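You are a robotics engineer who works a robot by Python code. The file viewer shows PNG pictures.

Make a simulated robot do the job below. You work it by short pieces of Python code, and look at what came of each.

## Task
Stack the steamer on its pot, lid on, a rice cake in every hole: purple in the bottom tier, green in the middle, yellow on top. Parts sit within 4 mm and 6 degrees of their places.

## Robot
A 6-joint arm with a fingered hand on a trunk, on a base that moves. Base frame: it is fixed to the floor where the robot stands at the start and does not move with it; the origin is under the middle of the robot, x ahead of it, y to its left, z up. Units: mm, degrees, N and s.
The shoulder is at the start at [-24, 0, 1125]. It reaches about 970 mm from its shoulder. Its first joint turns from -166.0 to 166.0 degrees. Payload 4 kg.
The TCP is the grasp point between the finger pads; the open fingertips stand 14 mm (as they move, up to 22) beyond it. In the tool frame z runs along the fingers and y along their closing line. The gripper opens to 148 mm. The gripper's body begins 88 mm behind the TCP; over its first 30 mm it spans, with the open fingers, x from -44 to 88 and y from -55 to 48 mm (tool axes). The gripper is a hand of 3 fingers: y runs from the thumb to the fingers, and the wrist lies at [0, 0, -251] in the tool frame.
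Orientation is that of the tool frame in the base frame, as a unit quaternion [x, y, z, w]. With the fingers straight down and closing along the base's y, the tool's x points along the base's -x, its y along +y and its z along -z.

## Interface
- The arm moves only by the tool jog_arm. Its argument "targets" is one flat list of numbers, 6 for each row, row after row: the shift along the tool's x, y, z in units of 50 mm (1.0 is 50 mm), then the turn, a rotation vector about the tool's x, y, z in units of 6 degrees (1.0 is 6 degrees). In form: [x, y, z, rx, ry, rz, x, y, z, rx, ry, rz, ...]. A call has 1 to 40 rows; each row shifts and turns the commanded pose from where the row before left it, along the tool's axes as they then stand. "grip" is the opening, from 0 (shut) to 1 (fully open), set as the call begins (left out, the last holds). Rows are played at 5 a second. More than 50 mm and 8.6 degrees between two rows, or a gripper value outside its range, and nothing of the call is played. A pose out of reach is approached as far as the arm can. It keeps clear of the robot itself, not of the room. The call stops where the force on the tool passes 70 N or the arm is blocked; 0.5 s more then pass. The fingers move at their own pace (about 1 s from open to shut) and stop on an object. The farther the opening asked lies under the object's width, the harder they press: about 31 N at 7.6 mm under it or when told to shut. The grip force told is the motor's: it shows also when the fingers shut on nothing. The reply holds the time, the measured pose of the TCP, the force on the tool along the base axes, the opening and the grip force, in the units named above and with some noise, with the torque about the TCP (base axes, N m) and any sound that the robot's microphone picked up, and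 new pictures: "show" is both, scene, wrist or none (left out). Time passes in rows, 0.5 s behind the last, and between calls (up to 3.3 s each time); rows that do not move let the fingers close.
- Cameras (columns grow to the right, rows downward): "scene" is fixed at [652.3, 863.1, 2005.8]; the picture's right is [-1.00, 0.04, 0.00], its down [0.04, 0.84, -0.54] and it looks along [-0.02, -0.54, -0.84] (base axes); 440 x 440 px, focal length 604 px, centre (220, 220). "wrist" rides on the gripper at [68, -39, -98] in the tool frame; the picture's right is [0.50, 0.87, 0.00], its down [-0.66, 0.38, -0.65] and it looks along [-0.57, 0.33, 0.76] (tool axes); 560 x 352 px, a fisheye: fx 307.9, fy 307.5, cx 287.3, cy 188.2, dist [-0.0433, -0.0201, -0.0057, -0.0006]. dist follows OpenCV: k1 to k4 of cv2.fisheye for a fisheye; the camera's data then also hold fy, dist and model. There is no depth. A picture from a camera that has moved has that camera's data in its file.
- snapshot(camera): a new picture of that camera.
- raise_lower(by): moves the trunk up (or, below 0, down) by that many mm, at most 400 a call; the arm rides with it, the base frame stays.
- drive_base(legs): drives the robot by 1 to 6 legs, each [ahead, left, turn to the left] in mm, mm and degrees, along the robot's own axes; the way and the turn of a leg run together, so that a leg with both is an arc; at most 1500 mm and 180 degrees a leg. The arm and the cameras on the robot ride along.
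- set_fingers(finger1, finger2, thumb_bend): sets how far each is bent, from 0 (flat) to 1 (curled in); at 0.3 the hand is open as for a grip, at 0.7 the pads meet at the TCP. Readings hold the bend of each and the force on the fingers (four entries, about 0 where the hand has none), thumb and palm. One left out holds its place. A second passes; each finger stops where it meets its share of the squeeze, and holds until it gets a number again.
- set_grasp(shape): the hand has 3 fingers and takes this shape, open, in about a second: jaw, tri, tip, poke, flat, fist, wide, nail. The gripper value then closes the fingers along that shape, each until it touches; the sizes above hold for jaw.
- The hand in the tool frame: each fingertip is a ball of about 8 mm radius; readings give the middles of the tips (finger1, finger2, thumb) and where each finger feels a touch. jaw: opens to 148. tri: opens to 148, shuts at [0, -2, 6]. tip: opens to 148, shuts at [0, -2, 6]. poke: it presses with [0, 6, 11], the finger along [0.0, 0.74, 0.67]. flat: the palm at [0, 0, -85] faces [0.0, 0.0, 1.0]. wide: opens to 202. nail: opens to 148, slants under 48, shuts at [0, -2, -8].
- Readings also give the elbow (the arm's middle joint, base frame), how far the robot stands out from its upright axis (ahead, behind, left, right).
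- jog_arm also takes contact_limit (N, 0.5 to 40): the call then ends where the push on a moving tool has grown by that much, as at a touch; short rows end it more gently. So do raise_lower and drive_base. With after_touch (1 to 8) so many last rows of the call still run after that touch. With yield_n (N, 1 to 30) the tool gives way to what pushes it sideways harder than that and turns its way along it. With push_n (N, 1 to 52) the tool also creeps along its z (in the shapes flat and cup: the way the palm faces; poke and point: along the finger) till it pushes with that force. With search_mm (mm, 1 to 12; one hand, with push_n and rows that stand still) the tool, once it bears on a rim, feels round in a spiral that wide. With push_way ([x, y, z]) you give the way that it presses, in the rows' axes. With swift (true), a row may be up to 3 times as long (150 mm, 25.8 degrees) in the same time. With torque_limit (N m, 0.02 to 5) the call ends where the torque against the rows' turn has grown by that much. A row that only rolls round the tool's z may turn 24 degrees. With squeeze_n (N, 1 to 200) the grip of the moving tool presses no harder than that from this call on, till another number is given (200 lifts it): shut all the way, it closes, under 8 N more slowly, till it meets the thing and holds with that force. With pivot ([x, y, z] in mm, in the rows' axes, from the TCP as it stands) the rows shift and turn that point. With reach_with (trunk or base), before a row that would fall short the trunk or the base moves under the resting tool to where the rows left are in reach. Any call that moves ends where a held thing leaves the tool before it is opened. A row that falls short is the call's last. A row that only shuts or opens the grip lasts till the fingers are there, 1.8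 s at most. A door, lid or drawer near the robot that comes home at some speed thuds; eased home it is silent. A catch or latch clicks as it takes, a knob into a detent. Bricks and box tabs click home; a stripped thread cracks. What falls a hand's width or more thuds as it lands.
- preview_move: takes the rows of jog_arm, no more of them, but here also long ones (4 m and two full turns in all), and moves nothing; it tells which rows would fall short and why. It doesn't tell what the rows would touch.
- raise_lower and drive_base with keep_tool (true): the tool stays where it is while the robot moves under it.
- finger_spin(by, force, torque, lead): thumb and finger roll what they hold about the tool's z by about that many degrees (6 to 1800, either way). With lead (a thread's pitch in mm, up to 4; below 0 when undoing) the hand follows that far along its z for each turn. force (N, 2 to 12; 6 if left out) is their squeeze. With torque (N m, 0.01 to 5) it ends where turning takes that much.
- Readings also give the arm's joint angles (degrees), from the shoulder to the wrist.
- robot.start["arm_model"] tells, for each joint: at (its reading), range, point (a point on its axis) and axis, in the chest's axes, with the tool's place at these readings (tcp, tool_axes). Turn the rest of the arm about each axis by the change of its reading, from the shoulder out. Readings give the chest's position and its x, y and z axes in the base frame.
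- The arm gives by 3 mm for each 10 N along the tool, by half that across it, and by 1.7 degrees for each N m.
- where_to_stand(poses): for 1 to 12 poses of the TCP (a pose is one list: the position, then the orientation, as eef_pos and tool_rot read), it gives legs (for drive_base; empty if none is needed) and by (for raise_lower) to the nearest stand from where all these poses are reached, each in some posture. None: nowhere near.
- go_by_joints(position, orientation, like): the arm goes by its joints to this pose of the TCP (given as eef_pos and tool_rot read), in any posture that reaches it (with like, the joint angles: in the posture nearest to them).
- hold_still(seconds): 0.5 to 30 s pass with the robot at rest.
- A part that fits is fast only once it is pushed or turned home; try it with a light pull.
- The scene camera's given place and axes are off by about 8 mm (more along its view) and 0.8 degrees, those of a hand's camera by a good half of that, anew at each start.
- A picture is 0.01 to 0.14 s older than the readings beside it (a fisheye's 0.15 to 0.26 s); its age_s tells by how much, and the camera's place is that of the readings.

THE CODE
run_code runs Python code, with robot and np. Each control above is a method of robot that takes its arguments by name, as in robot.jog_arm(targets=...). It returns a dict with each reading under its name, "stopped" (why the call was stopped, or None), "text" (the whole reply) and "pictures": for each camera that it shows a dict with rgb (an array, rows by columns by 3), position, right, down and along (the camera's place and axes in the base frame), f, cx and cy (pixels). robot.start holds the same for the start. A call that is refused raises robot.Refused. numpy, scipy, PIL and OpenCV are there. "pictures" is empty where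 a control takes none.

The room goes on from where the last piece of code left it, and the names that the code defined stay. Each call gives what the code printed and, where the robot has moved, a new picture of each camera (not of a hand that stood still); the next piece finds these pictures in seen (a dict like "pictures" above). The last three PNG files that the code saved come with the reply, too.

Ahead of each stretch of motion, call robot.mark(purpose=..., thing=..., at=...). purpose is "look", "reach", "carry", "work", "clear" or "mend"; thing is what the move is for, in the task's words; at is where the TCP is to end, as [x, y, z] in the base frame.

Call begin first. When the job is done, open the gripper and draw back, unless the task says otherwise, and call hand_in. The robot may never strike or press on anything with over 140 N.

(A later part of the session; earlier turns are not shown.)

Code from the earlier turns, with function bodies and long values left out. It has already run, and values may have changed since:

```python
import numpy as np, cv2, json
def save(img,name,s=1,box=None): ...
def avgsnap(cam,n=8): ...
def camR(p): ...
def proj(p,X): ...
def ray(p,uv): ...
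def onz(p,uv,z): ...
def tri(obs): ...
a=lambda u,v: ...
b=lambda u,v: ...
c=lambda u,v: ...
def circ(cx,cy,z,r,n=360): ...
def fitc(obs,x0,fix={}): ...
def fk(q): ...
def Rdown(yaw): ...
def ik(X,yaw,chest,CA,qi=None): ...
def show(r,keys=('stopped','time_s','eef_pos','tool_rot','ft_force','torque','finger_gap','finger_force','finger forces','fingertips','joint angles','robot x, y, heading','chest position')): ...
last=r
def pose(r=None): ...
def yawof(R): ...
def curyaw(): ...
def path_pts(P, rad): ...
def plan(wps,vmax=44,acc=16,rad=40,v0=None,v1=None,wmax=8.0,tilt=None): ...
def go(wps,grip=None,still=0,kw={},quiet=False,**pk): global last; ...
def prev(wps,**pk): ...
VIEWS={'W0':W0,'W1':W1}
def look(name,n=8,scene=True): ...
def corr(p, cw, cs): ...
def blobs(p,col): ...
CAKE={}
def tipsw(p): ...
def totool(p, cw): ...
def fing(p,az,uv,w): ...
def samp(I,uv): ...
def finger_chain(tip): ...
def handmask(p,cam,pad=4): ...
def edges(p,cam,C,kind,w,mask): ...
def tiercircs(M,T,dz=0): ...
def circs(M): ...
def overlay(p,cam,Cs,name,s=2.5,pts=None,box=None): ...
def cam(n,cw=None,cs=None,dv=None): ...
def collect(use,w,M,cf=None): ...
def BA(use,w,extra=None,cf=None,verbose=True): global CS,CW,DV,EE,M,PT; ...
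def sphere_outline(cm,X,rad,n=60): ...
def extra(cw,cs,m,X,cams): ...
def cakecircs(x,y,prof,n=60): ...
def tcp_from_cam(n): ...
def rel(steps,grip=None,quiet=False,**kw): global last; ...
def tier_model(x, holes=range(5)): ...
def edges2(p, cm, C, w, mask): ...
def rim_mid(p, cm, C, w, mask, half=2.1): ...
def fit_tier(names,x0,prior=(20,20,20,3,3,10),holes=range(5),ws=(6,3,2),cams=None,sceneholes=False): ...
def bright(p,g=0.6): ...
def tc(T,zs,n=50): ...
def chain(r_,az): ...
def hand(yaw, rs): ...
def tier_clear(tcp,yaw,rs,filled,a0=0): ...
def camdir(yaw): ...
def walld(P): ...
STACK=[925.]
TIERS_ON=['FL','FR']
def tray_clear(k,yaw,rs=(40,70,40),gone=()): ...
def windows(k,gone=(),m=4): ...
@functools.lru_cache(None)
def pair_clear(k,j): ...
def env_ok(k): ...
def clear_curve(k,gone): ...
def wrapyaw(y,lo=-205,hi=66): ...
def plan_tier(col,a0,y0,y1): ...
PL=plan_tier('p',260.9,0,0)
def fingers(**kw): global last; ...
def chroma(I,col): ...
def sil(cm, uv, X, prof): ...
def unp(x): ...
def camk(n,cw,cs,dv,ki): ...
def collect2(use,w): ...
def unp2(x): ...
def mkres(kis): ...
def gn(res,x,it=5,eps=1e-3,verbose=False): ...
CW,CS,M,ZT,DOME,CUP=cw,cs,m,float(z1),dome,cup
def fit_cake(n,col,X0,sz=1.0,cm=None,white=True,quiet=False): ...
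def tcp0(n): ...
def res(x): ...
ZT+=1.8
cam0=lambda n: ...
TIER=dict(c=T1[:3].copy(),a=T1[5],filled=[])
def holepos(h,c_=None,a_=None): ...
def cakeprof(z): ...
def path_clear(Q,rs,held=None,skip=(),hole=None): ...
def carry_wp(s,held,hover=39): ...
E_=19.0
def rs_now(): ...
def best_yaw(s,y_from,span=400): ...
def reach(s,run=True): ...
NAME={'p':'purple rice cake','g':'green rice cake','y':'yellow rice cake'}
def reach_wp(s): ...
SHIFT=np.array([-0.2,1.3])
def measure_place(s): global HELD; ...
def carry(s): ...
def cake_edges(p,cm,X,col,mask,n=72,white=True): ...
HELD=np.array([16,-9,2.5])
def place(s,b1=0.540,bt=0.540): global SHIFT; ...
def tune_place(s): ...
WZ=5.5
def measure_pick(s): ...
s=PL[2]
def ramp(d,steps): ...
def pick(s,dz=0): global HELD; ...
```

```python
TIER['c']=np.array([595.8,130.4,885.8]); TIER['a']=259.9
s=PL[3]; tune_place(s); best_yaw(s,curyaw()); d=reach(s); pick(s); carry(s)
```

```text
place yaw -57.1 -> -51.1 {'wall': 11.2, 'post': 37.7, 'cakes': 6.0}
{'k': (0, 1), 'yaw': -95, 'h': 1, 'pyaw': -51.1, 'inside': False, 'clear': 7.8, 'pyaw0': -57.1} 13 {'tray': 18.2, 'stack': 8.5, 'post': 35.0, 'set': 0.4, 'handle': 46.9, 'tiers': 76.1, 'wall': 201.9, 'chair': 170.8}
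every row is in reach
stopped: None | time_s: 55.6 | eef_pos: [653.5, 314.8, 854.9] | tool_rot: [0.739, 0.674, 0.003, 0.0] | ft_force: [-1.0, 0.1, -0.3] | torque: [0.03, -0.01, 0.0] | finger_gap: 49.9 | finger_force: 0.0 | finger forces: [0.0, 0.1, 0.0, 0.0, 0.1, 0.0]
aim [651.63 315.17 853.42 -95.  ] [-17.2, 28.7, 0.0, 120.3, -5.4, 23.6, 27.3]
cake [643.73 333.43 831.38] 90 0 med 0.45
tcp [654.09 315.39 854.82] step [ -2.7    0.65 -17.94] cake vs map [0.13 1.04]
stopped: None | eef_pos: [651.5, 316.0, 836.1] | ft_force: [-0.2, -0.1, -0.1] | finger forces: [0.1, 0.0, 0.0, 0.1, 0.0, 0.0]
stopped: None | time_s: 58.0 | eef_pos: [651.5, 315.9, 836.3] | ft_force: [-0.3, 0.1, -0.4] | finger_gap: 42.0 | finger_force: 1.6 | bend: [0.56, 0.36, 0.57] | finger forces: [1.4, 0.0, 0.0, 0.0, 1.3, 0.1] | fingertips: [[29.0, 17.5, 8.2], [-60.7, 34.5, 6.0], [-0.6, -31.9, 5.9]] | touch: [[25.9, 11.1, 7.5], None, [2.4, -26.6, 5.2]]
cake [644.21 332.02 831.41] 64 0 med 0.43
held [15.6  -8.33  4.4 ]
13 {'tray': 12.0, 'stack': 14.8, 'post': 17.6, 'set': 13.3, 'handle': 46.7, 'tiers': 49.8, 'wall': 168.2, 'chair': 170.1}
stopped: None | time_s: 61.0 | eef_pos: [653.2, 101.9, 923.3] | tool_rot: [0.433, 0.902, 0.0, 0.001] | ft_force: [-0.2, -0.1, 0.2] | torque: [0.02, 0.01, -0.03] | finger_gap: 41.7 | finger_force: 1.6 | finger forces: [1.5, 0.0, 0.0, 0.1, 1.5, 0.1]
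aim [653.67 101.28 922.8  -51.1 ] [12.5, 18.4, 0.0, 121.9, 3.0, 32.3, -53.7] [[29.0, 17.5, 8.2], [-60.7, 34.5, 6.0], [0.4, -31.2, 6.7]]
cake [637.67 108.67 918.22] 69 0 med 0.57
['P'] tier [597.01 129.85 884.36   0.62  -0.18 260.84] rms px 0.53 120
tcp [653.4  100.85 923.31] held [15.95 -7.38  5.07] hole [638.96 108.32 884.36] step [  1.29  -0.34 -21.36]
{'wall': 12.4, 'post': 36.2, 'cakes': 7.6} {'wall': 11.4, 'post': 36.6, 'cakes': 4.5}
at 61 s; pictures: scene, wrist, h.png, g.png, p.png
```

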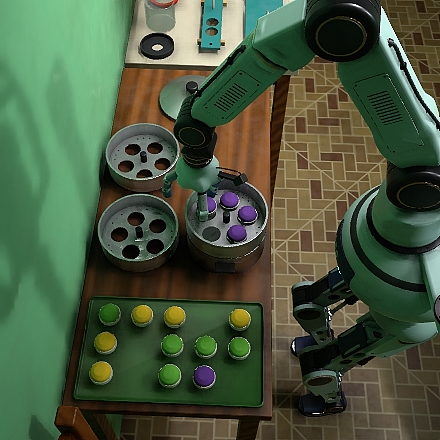

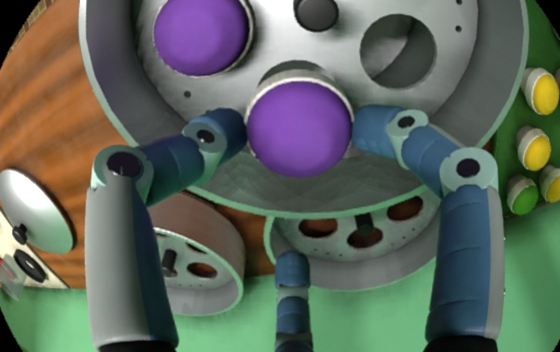

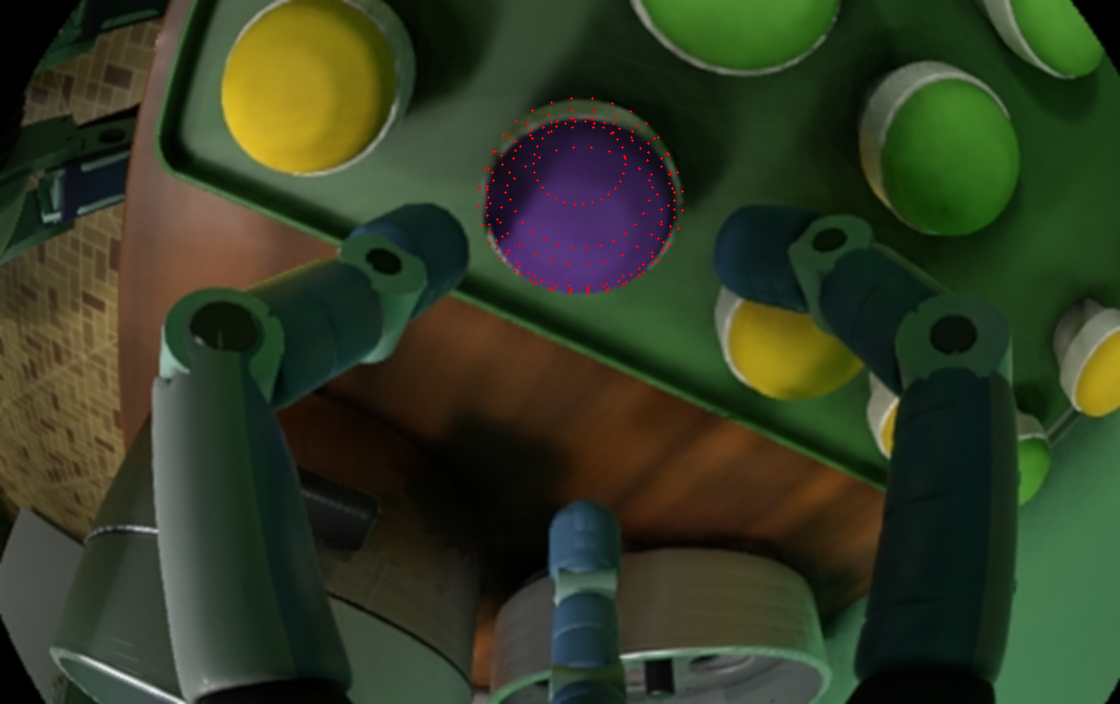

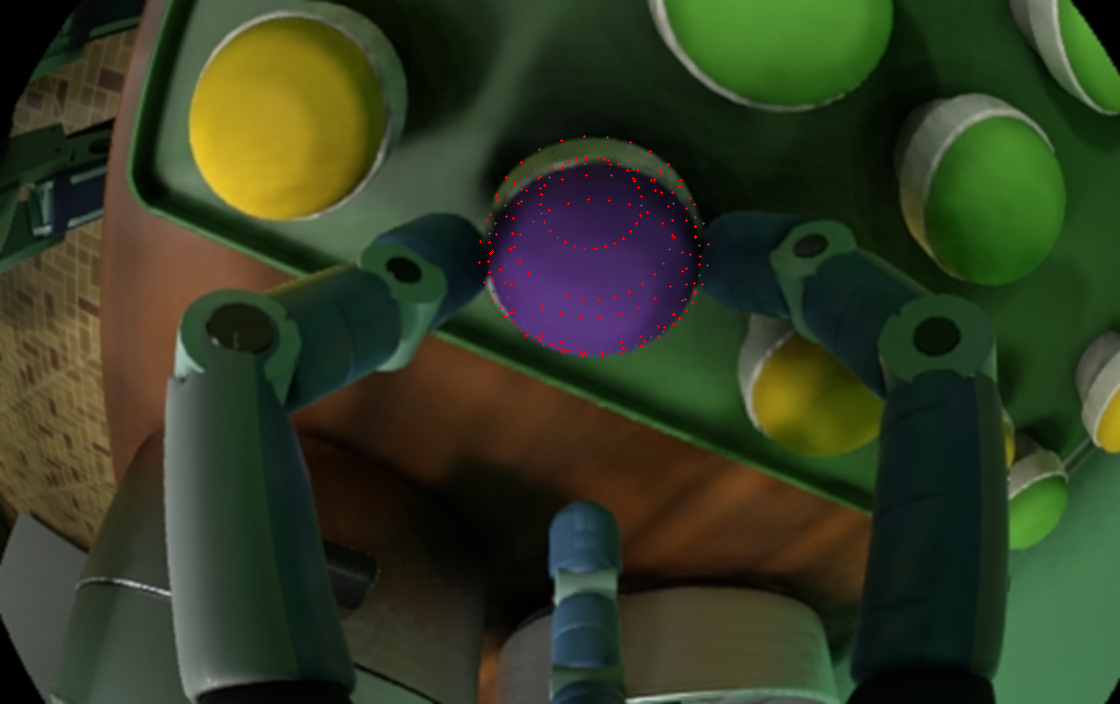

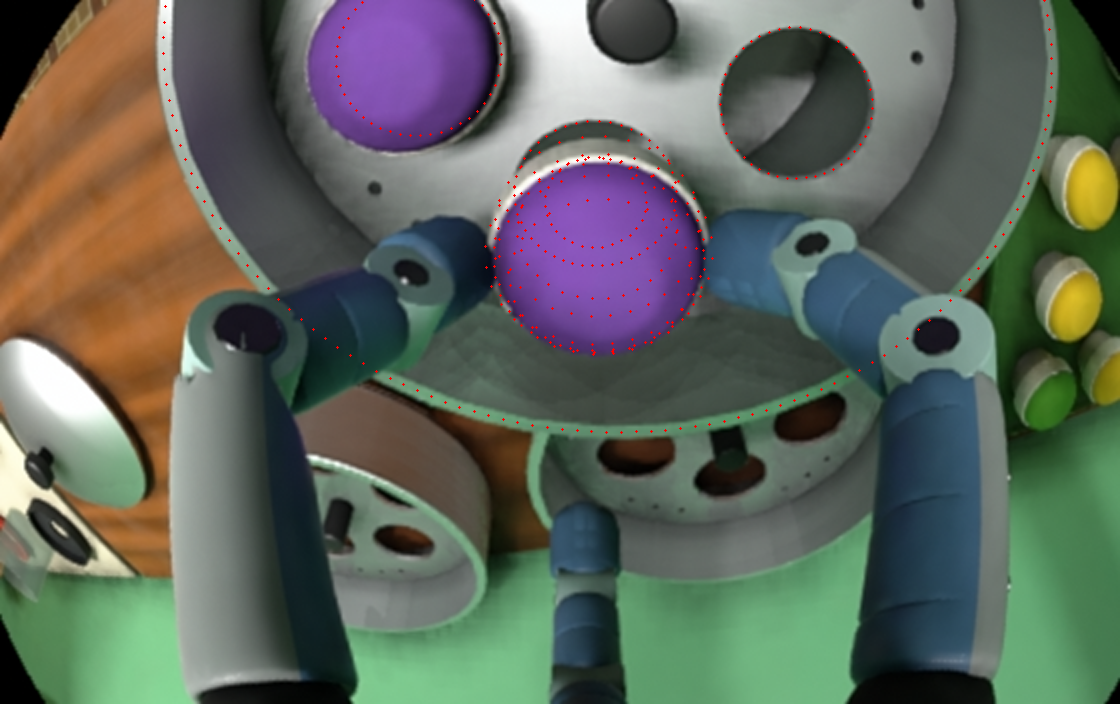

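```python
s['d'][:2]=[0.9,-0.2]; place(s)
```

```text
stopped: stopped in row 7: the force on the tool changed by as much as was asked; the commanded pose now lies on the row's line, as far along as the tool got | eef_pos: [654.0, 101.5, 903.3] | ft_force: [-0.9, 1.3, 1.1] | finger forces: [0.8, 0.1, 0.0, 0.0, 0.1, 0.1] | fingertips: [[29.3, 15.8, 7.5], [-60.7, 34.5, 6.0], [-0.6, -33.6, 5.5]]
['Q'] tier [597.3  129.17 886.09   0.77   0.15 261.56] rms px 0.55 104
before release, cake from hole [-1.07 -0.63 12.67]
stopped: None | time_s: 64.0 | eef_pos: [653.9, 101.3, 903.3] | ft_force: [0.2, 0.1, -0.2] | finger_gap: 49.3 | finger_force: 0.1 | bend: [0.54, 0.36, 0.54] | finger forces: [0.1, 0.0, 0.0, 0.1, 0.0, 0.0] | fingertips: [[32.1, 17.7, 6.4], [-60.7, 34.5, 6.0], [0.3, -38.1, 5.9]]
['R'] tier [597.52 128.79 886.13   0.97   0.22 261.92] rms px 0.42 95
after release, cake from hole [-1.74 -1.28 12.44]
shift [0.26 0.66]
at 64 s; pictures: scene, wrist, r.png
```

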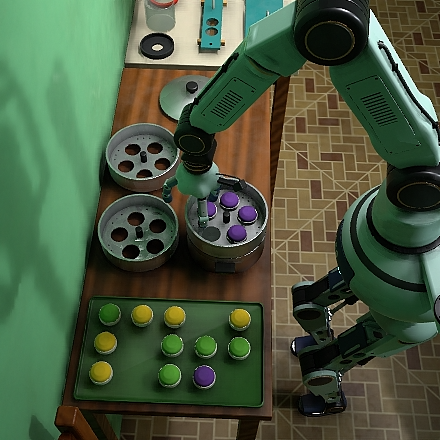

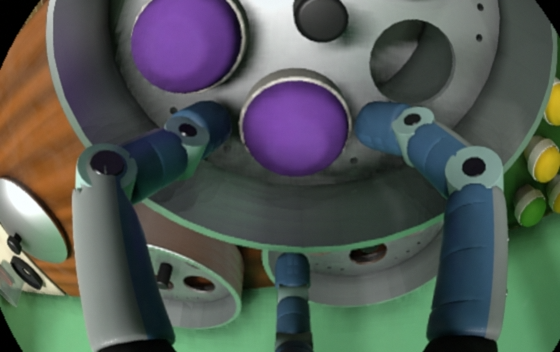

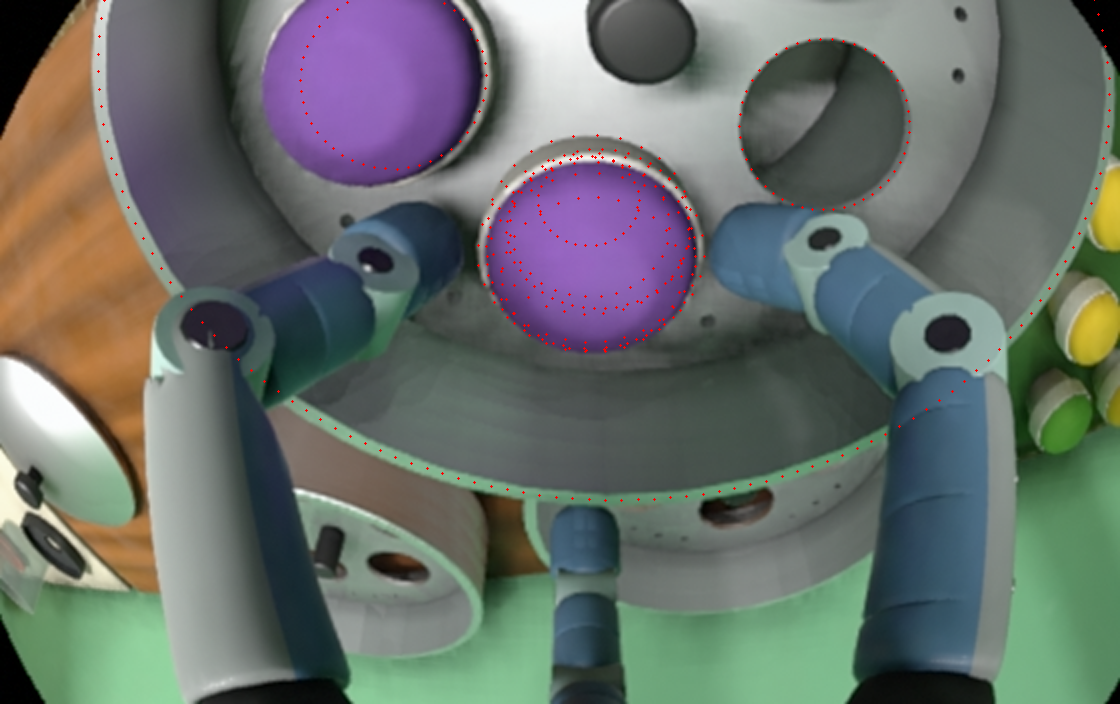

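```python
XMASK=[]
_handmask=handmask
def handmask(p,cm,pad=4):
    m=_handmask(p,cm,pad)
    for X in XMASK:
        uv=proj(cm,np.vstack([circ(X[0],X[1],X[2]+dz,r_+1.2,24) for dz,r_ in CUP[2:]+DOME+[(-29,11.8)]])); cv2.fillConvexPoly(m,cv2.convexHull(uv.round().astype(np.int32)),1)
    return m
def measure_place(s):
    global HELD,XMASK
    col=CAKE[s['k']]['col']; w=look('P',4,scene=False); t,R=tcp0('P'); X=fit_cake('P',col,t+R.apply(HELD),white=False,sz=1); HELD=R.inv().apply(X-t)
    XMASK=[X]+[holepos(h)+[0,0,12.5] for h in TIER['filled']]
    try: Tm=fit_tier(['P'],np.r_[TIER['c'],0,0,TIER['a']],cams={'P':cam0('P')},prior=(5,5,1,.1,.1,.4),holes=[h for h in range(5) if h not in TIER['filled']])
    finally: XMASK=[]
    H=holepos(s['h'],Tm[:3],Tm[5]); s['d']=H+[0,0,12.5]-X; s['Tm']=Tm; print('tcp',t,'held',HELD,'hole',H,'step',s['d'])
    tt=t+s['d']-Tm[:3]; print(tier_clear(tt,curyaw(),rs_now(),TIER['filled'],Tm[5]),tier_clear(tt,curyaw(),(38,70,38),TIER['filled'],Tm[5]))
    overlay(w,cam0('P'),list(tier_model(Tm).values())+cakecircs(*X[:2],[(X[2]+a_,b_) for a_,b_ in CUP+DOME],30),'p.png',2)
TIER['a']=260.2
s=PL[4]; tune_place(s); best_yaw(s,curyaw()); d=reach(s); pick(s); carry(s)
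```

```text
place yaw 14.9 -> 14.9 {'wall': 15.0, 'post': 41.3, 'cakes': 1.8}
{'k': (2, 1), 'yaw': 4, 'h': 2, 'pyaw': 14.9, 'inside': False, 'clear': 8.4, 'pyaw0': 14.9} 15 {'tray': 17.7, 'stack': 11.3, 'post': 36.9, 'set': 0.7, 'handle': 64.6, 'tiers': 30.3, 'wall': 167.6, 'chair': 97.2}
every row is in reach
stopped: None | time_s: 67.3 | eef_pos: [670.0, 468.5, 854.3] | tool_rot: [-0.037, 0.999, -0.003, -0.001] | ft_force: [-0.4, 0.5, 0.1] | torque: [0.03, -0.01, 0.01] | finger_gap: 50.1 | finger_force: 0.0 | finger forces: [0.0, 0.1, 0.0, 0.0, 0.0, 0.0]
aim [669.29 468.92 853.42   4.  ] [-33.8, 37.1, 0.0, 103.1, -7.7, 34.0, -54.2]
cake [656.31 459.32 828.64] 90 48 med 0.26
tcp [669.7  470.03 853.2 ] step [  2.41  -0.14 -19.06] cake vs map [2.77 1.02]
stopped: None | eef_pos: [671.7, 468.9, 833.9] | ft_force: [-0.8, -0.7, 0.2] | finger forces: [0.0, 0.0, 0.1, 0.0, 0.0, 0.0]
stopped: None | time_s: 69.6 | eef_pos: [671.7, 468.8, 834.0] | ft_force: [0.5, 0.9, -0.3] | finger_gap: 41.7 | finger_force: 1.6 | bend: [0.57, 0.36, 0.57] | finger forces: [1.7, 0.0, 0.1, 0.1, 2.0, 0.0] | fingertips: [[28.3, 17.0, 6.0], [-60.7, 34.5, 6.0], [0.1, -31.6, 6.1]] | touch: [[25.3, 11.9, 6.3], None, [4.2, -26.8, 7.2]]
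cake [656.39 458.11 831.71] 67 0 med 0.32
held [15.46 -8.88  3.06]
14 {'tray': 13.1, 'stack': 15.2, 'post': 18.8, 'set': 14.2, 'handle': 33.0, 'tiers': 71.7, 'wall': 194.0, 'chair': 96.9}
stopped: None | time_s: 72.8 | eef_pos: [639.9, 174.3, 921.3] | tool_rot: [-0.127, 0.992, 0.005, 0.001] | ft_force: [0.6, -0.3, -0.2] | torque: [-0.04, 0.0, 0.02] | finger_gap: 41.8 | finger_force: 1.3 | finger forces: [1.7, 0.0, 0.1, 0.0, 1.7, 0.1]
aim [642.26 175.83 922.8   14.9 ] [2.4, 16.3, 0.0, 126.2, 1.6, 30.0, -108.4] [[27.7, 17.7, 6.6], [-60.7, 34.5, 6.0], [0.1, -31.3, 7.6]]
cake [626.95 162.83 919.19] 68 0 med 0.57
['P'] tier [596.89 131.96 886.17  -0.01  -0.   260.2 ] rms px 0.31 73
tcp [640.3  174.93 922.36] held [15.97 -8.41  3.04] hole [630.69 164.83 886.17] step [  3.74   2.   -20.53]
{'wall': 15.7, 'post': 40.0, 'cakes': 3.6} {'wall': 14.7, 'post': 40.6, 'cakes': 1.1}
at 73 s; pictures: scene, wrist, h.png, g.png, p.png
```

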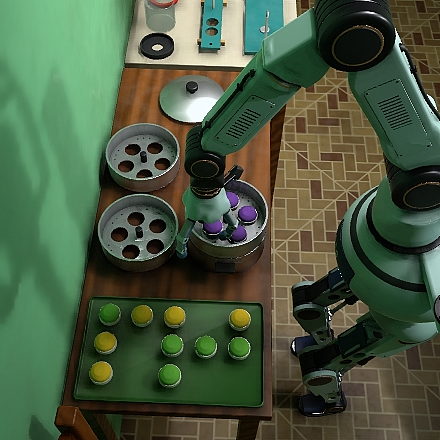

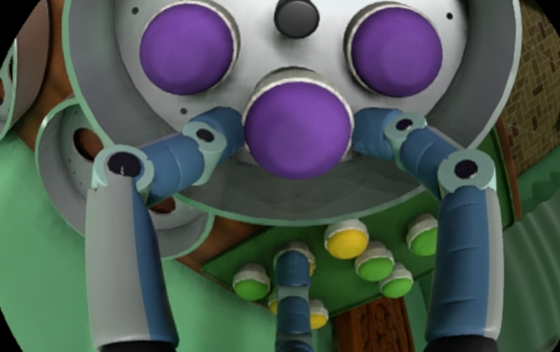

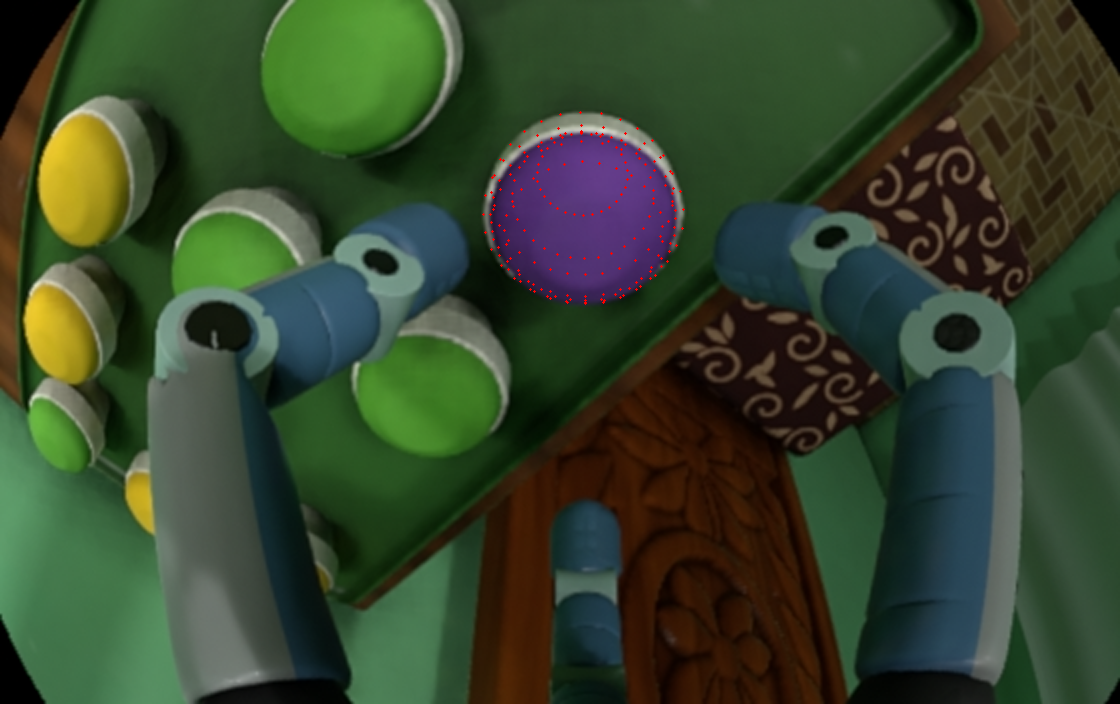

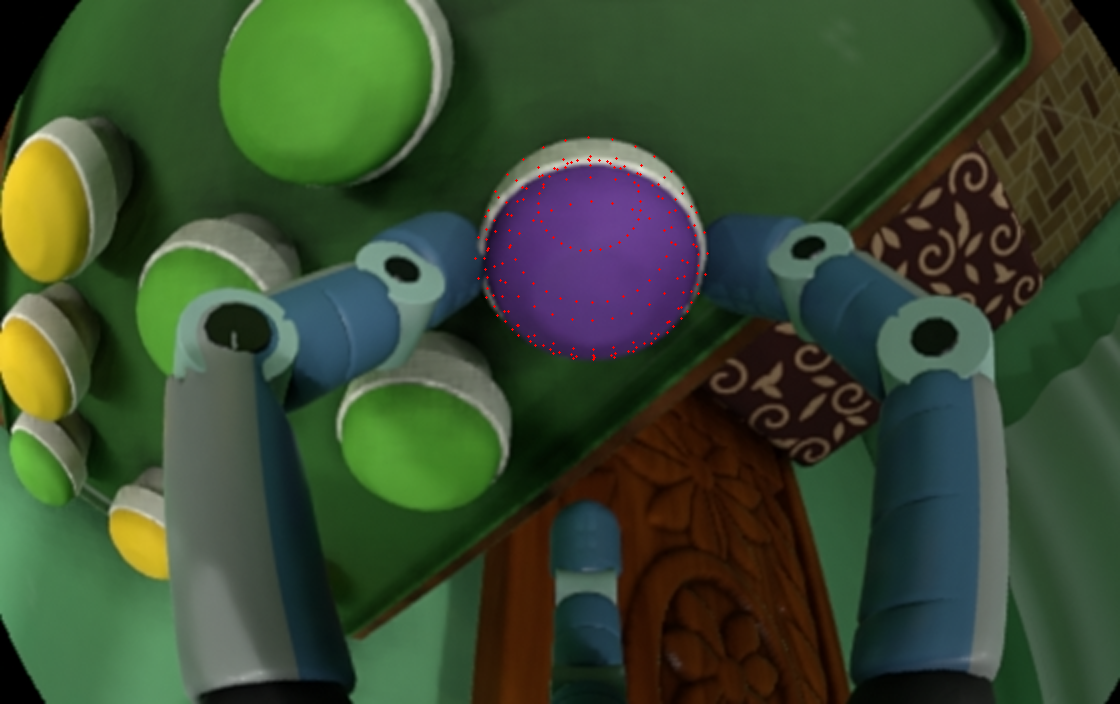

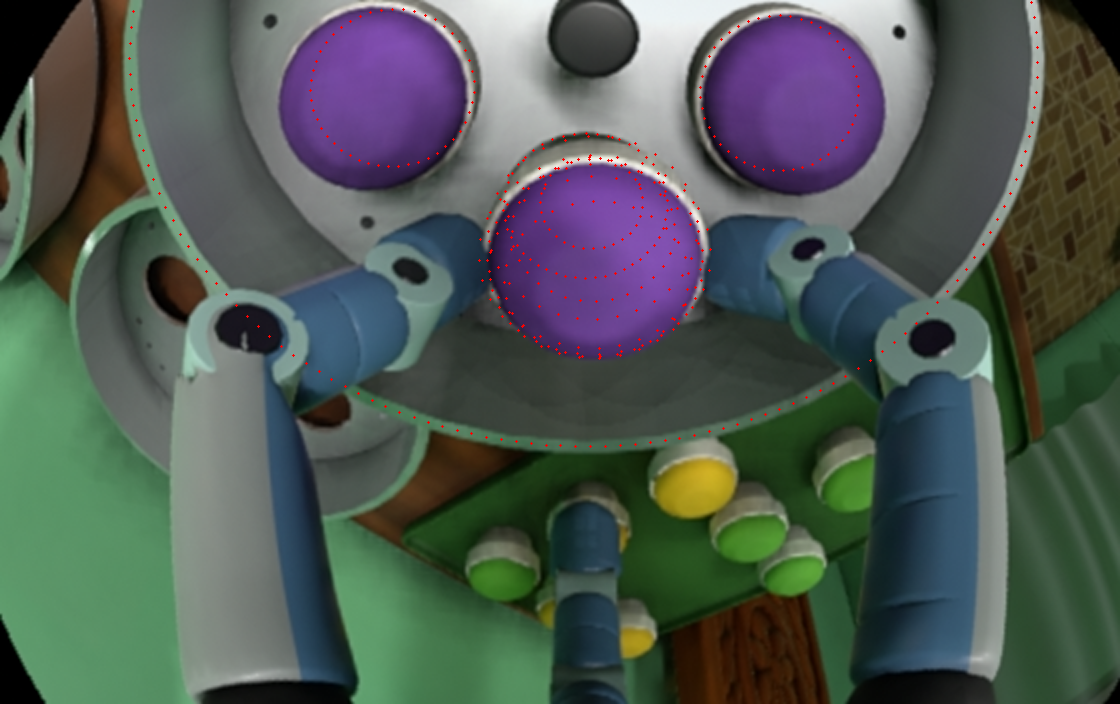

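```python
place(s,0.543,0.546)
```

```text
stopped: stopped in row 7: the force on the tool changed by as much as was asked; the commanded pose now lies on the row's line, as far along as the tool got | eef_pos: [644.5, 176.4, 903.8] | ft_force: [-1.0, 0.5, -0.4] | finger forces: [1.2, 0.0, 0.0, 0.0, 0.3, 0.1] | fingertips: [[27.5, 17.3, 7.5], [-60.7, 34.5, 6.0], [-0.1, -33.4, 5.3]]
['Q'] tier [596.2  132.08 885.99  -0.1    0.01 260.2 ] rms px 0.33 65
before release, cake from hole [ 1.41 -0.89 12.61]
stopped: None | time_s: 75.6 | eef_pos: [644.8, 176.2, 903.9] | ft_force: [0.3, -0.1, 0.5] | finger_gap: 49.7 | finger_force: 0.1 | bend: [0.54, 0.36, 0.53] | finger forces: [0.1, 0.0, 0.0, 0.0, 0.0, 0.0] | fingertips: [[32.3, 18.6, 6.3], [-60.7, 34.5, 6.0], [-0.6, -36.6, 5.4]]
['R'] tier [596.29 132.   885.98  -0.2    0.02 260.2 ] rms px 0.15 64
after release, cake from hole [ 0.76 -1.19 11.86]
shift [-0.5   0.51]
at 76 s; pictures: scene, wrist, r.png
```

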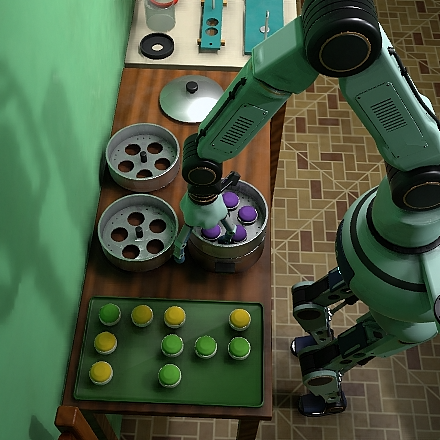

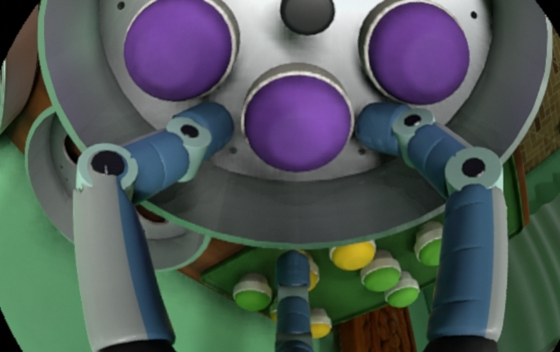

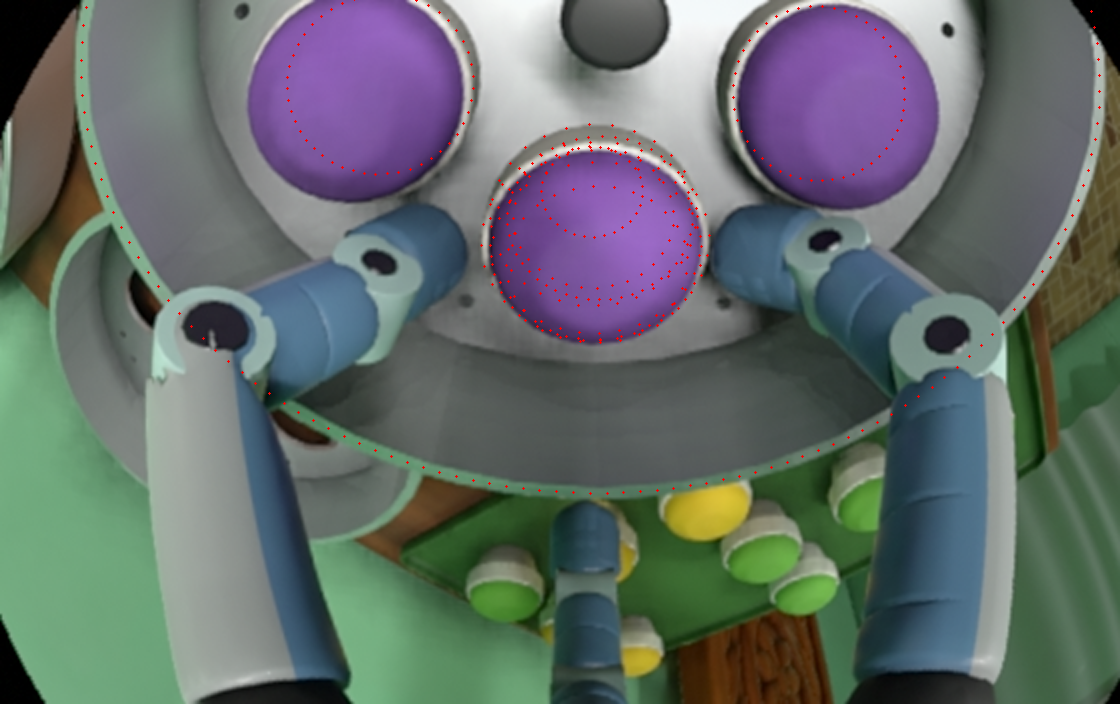

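```python
p0=pose()[0]+np.r_[SHIFT,0]; y0=curyaw()
robot.mark(purpose='clear',thing='purple rice cake',at=[p0[0],p0[1],958])
go([[p0[0],p0[1],p0[2]+6,y0],[p0[0],p0[1],958,y0]],rad=0,v0=9,acc=12,v1=14)
look('V1',6); save(VIEWS['SV1']['rgb'],'a.png',8,(170,160,290,290))
wp=[[M['FLx'],M['FLy'],950,y0],[M['FLx'],M['FLy'],839.5,y0]]; pk=dict(rad=[(60,60)],v0=14,v1=3,acc=12)
TIERS_ON.remove('FL'); rows,Q=plan(wp,**pk); print(path_clear(Q,(38,38,38))); prev(wp,**pk)
robot.mark(purpose='reach',thing='middle tier of the steamer',at=wp[-1][:3])
go(wp,grip=0.24,still=1,**pk); print(last['fingertips'])
w=look('A',6); t,R=tcp0('A'); Tm=fit_tier(['A'],[M['FLx'],M['FLy'],M['zf'],0,0,M['FLa']],cams={'A':cam0('A')},prior=(5,5,2,.2,.2,2)); print('tcp',t,'post from tcp',Tm[:3]-t)
overlay(w,cam0('A'),list(tier_model(Tm).values())+[circ(Tm[0],Tm[1],Tm[2]+27,7.3,30)],'c.png',2)
```

```text
stopped: None | time_s: 76.8 | eef_pos: [644.5, 177.6, 957.5] | tool_rot: [-0.127, 0.992, -0.001, 0.001] | ft_force: [0.0, -0.6, 0.7] | torque: [0.01, -0.01, -0.01] | finger_gap: 49.8 | finger_force: 0.0 | finger forces: [0.1, 0.0, 0.1, 0.0, 0.1, 0.0]
{'tray': 99.0, 'stack': 14.3, 'post': 55.2, 'set': 34.9, 'handle': 75.6, 'tiers': 68.6, 'wall': 45.5, 'chair': 308.4}
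9 every row is in reach
fingertips at the last pose, as now bent (base frame): [[756.0, 129.0, 834.0], [842.0, 168.0, 834.0], [801.0, 83.0, 834.0]]
stopped: None | time_s: 78.8 | eef_pos: [791.4, 117.2, 840.0] | tool_rot: [-0.127, 0.992, 0.0, 0.0] | ft_force: [-0.5, -0.2, -0.8] | torque: [0.01, -0.02, 0.0] | finger_gap: 36.0 | finger_force: 0.1 | finger forces: [0.0, 0.0, 0.1, 0.0, 0.0, 0.0]
[[21.9, 13.0, 6.4], [-21.9, 13.1, 6.2], [0.5, -25.1, 6.1]]
['A'] tier [791.42 119.12 816.21  -0.     0.03  66.64] rms px 0.62 207
tcp [791.45 116.68 839.38] post from tcp [ -0.02   2.44 -23.17]
at 79 s; pictures: scene, wrist, a.png, c.png
```

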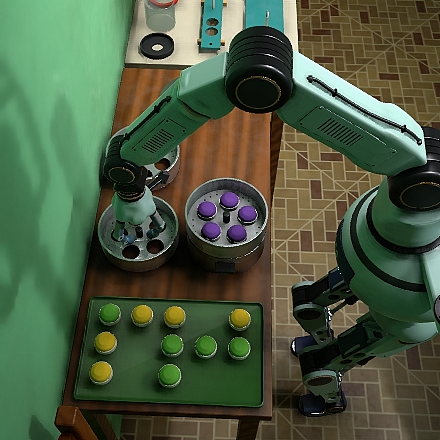

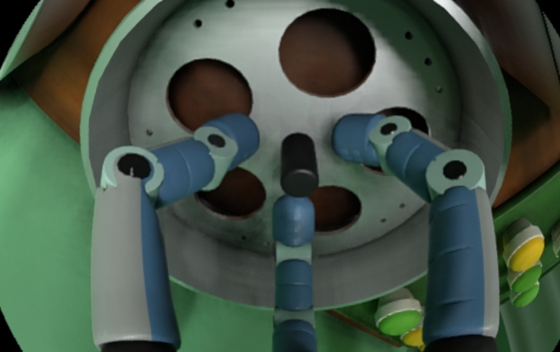

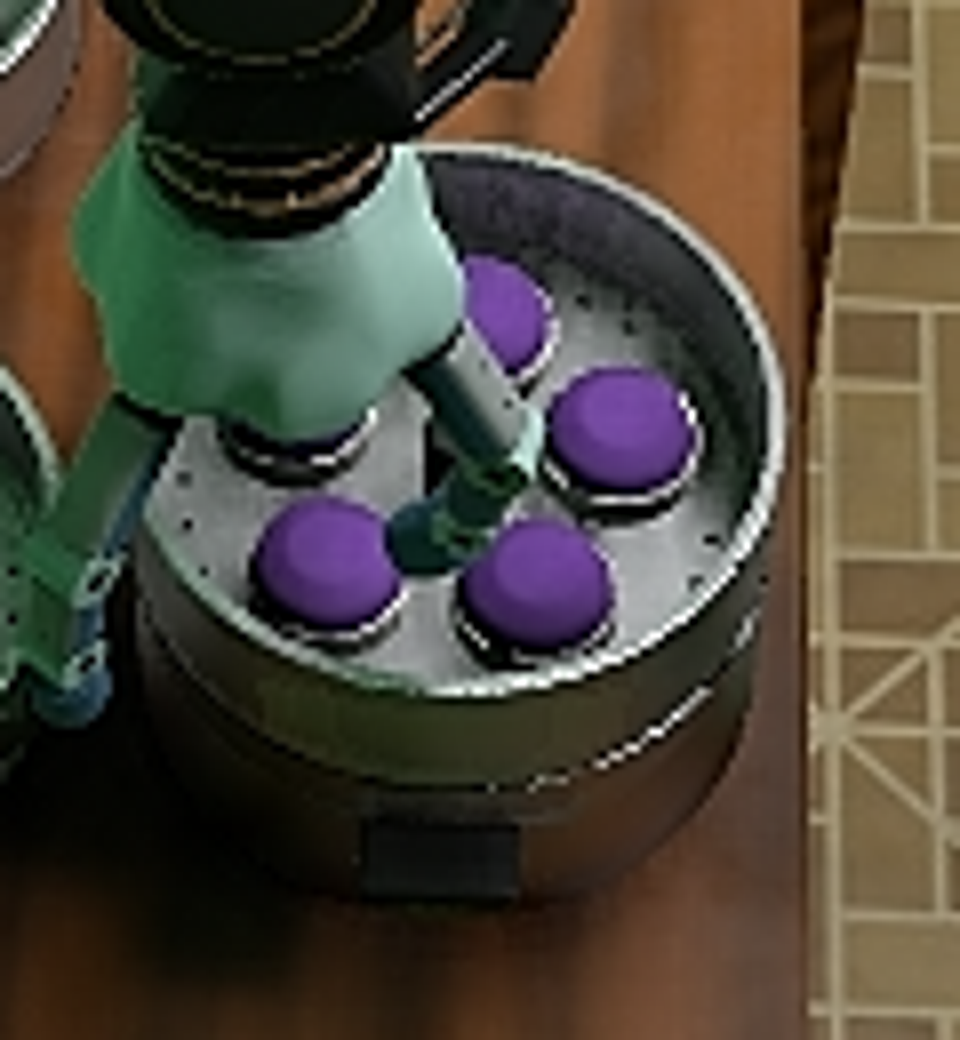

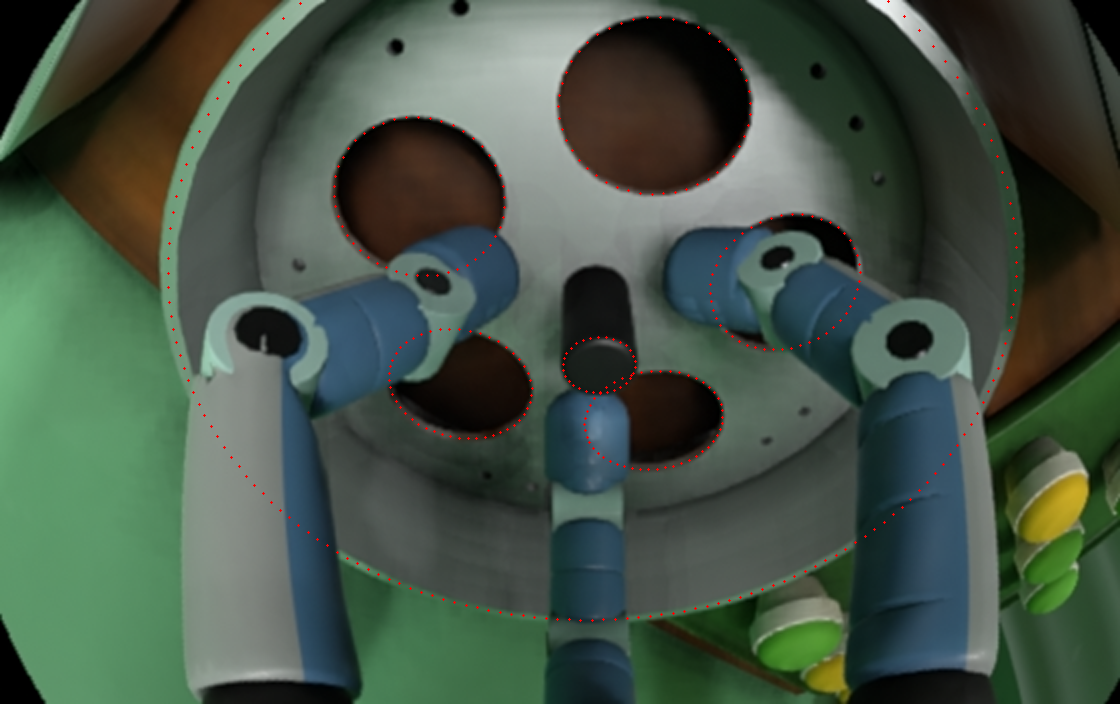

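```python
def check_tier(n,col,name='a.png'):
    cm=cam(n); Ts=fit_tier([n],np.r_[TIER['c'],0,0,TIER['a']],prior=(20,20,.05,.5,.5,.1)); Cs=list(tier_model(Ts).values())[-1:]
    for h in range(5):
        H=holepos(h,Ts[:3],Ts[5]); X=fit_cake(n,col,H+[0,0,12.5],sz=.05,cm=cm,white=False,quiet=True); print(h,(X-H)[:2],end='; '); Cs.append(circ(H[0],H[1],H[2]+12.3,22.3,24))
    overlay(bright(VIEWS[n],.8),cm,Cs,name,10,box=(178,145,278,260)); print()
check_tier('SA','p')
robot.mark(purpose='reach',thing='middle tier of the steamer',at=[791.4,119.5,838.5])
rel([[0,2.3,-1.5],[0,0,0],[0,0,0],[0,0,0]],grip=0,squeeze_n=20); print(last.get('touch'))
w=look('B',6); t,R=tcp0('B'); Tm=fit_tier(['B'],Tm,cams={'B':cam0('B')},prior=(5,5,2,1,1,2)); print('tcp',t,'post from tcp',Tm[:3]-t)
```

```text
['SA'] tier [595.64 132.08 885.8    0.19  -0.26 260.2 ] rms px 0.2 165
0 [-1.3  -0.24]; 1 [-0.16 -0.96]; 2 [ 0.62 -0.98]; 3 [-0.19 -1.29]; 4 [-0.15 -1.1 ]; 
stopped: None | time_s: 80.1 | eef_pos: [792.0, 120.5, 839.4] | tool_rot: [-0.127, 0.992, -0.001, 0.0] | ft_force: [0.1, 0.7, 1.1] | torque: [-0.01, -0.01, -0.01] | finger_gap: 13.5 | finger_force: 6.9 | finger forces: [0.9, 1.3, 0.0, 0.0, 0.1, 0.1] | fingertips: [[12.8, 7.8, 7.3], [-11.9, 5.8, 6.8], [-0.1, -16.0, 6.2]]
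[[6.8, 3.8, 6.1], [-5.8, 3.6, 7.2], None]
['B'] tier [792.76 119.89 819.1   -0.54   1.28  66.46] rms px 0.73 214
tcp [792.91 119.45 839.07] post from tcp [ -0.15   0.44 -19.97]
at 80 s; pictures: scene, wrist, a.png
```

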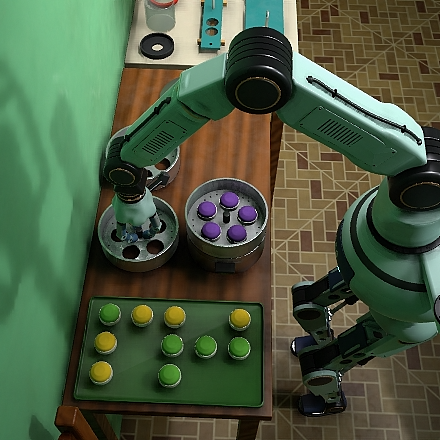

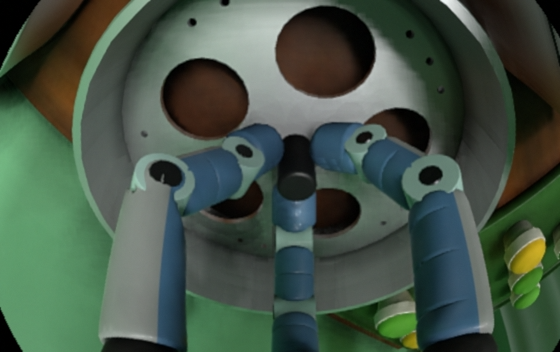

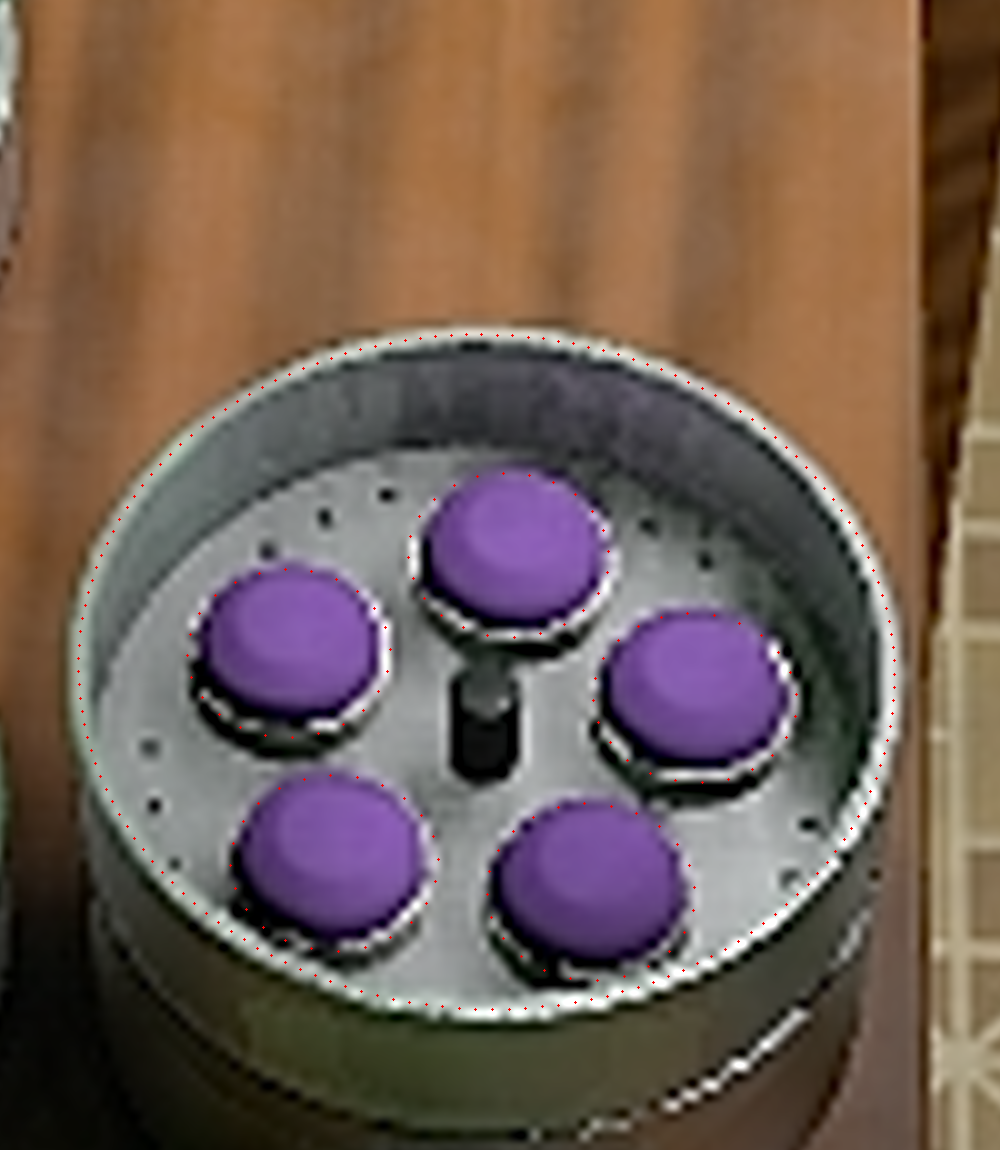

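```python
def tier_carry(thing):
    p0=pose()[0]; y0=curyaw(); c_=TIER['c']; zt=STACK[0]+41+30
    wp=[[p0[0],p0[1],zt,y0],[c_[0],c_[1],zt,y0],[c_[0],c_[1],STACK[0]+41+9,y0]]; pk=dict(rad=[(22,40),(40,18)],vmax=36,acc=10,v0=6,v1=3)
    prev(wp,**pk); robot.mark(purpose='carry',thing=thing,at=[float(v) for v in wp[-1][:3]])
    go(wp,still=1,**pk); print('aim',np.array(wp[-1]),last['fingertips'])
rel([[0,0,0]]*2)
assert min(last['finger forces'][i] for i in (0,1,4))>5
tier_carry('middle tier of the steamer')
w=look('C',6); t,R=tcp0('C'); Th=fit_tier(['C'],np.r_[t+[0,0,-18],0,0,Tm[5]],cams={'C':cam0('C')},prior=(5,5,3,2,2,2)); print('tcp',t)
Ts=fit_tier(['SC'],Th,prior=(20,20,.05,2,2,1))
overlay(w,cam0('C'),list(tier_model(Th).values()),'c.png',2); overlay(bright(VIEWS['SC'],.8),cam('SC'),[tier_model(Ts)['rim'],circ(595.64,132.08,925.2,M['rr'],80)],'a.png',10,box=(178,145,278,270))
```

```text
stopped: None | time_s: 80.7 | eef_pos: [792.5, 120.2, 837.6] | tool_rot: [-0.127, 0.992, -0.001, 0.0] | ft_force: [-0.8, 0.3, -0.1] | torque: [0.01, 0.01, 0.04] | finger_gap: 12.4 | finger_force: 14.4 | finger forces: [13.4, 12.1, 0.0, 0.1, 13.3, 0.1] | fingertips: [[11.8, 6.7, 5.1], [-9.4, 5.2, 5.9], [0.0, -13.3, 5.5]]
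14 every row is in reach
fingertips at the last pose, as now bent (base frame): [[582.0, 134.0, 971.0], [603.0, 139.0, 971.0], [598.0, 118.0, 972.0]]
stopped: None | time_s: 83.8 | eef_pos: [595.5, 130.0, 976.8] | tool_rot: [-0.127, 0.992, -0.001, 0.0] | ft_force: [-0.2, -0.2, -2.5] | torque: [-0.03, -0.02, 0.0] | finger_gap: 12.4 | finger_force: 19.6 | finger forces: [18.7, 16.8, 0.0, 0.0, 17.1, 0.0]
aim [595.8  130.4  975.3   14.59] [[11.9, 8.5, 5.9], [-9.6, 5.8, 5.5], [0.6, -11.8, 4.5]]
['C'] tier [595.1  131.07 957.74   0.2   -1.21  65.48] rms px 0.67 205
tcp [595.26 129.76 976.74]
['SC'] tier [595.31 131.19 957.74   0.13  -1.94  65.48] rms px 0.23 117
at 84 s; pictures: scene, wrist, c.png, a.png
```

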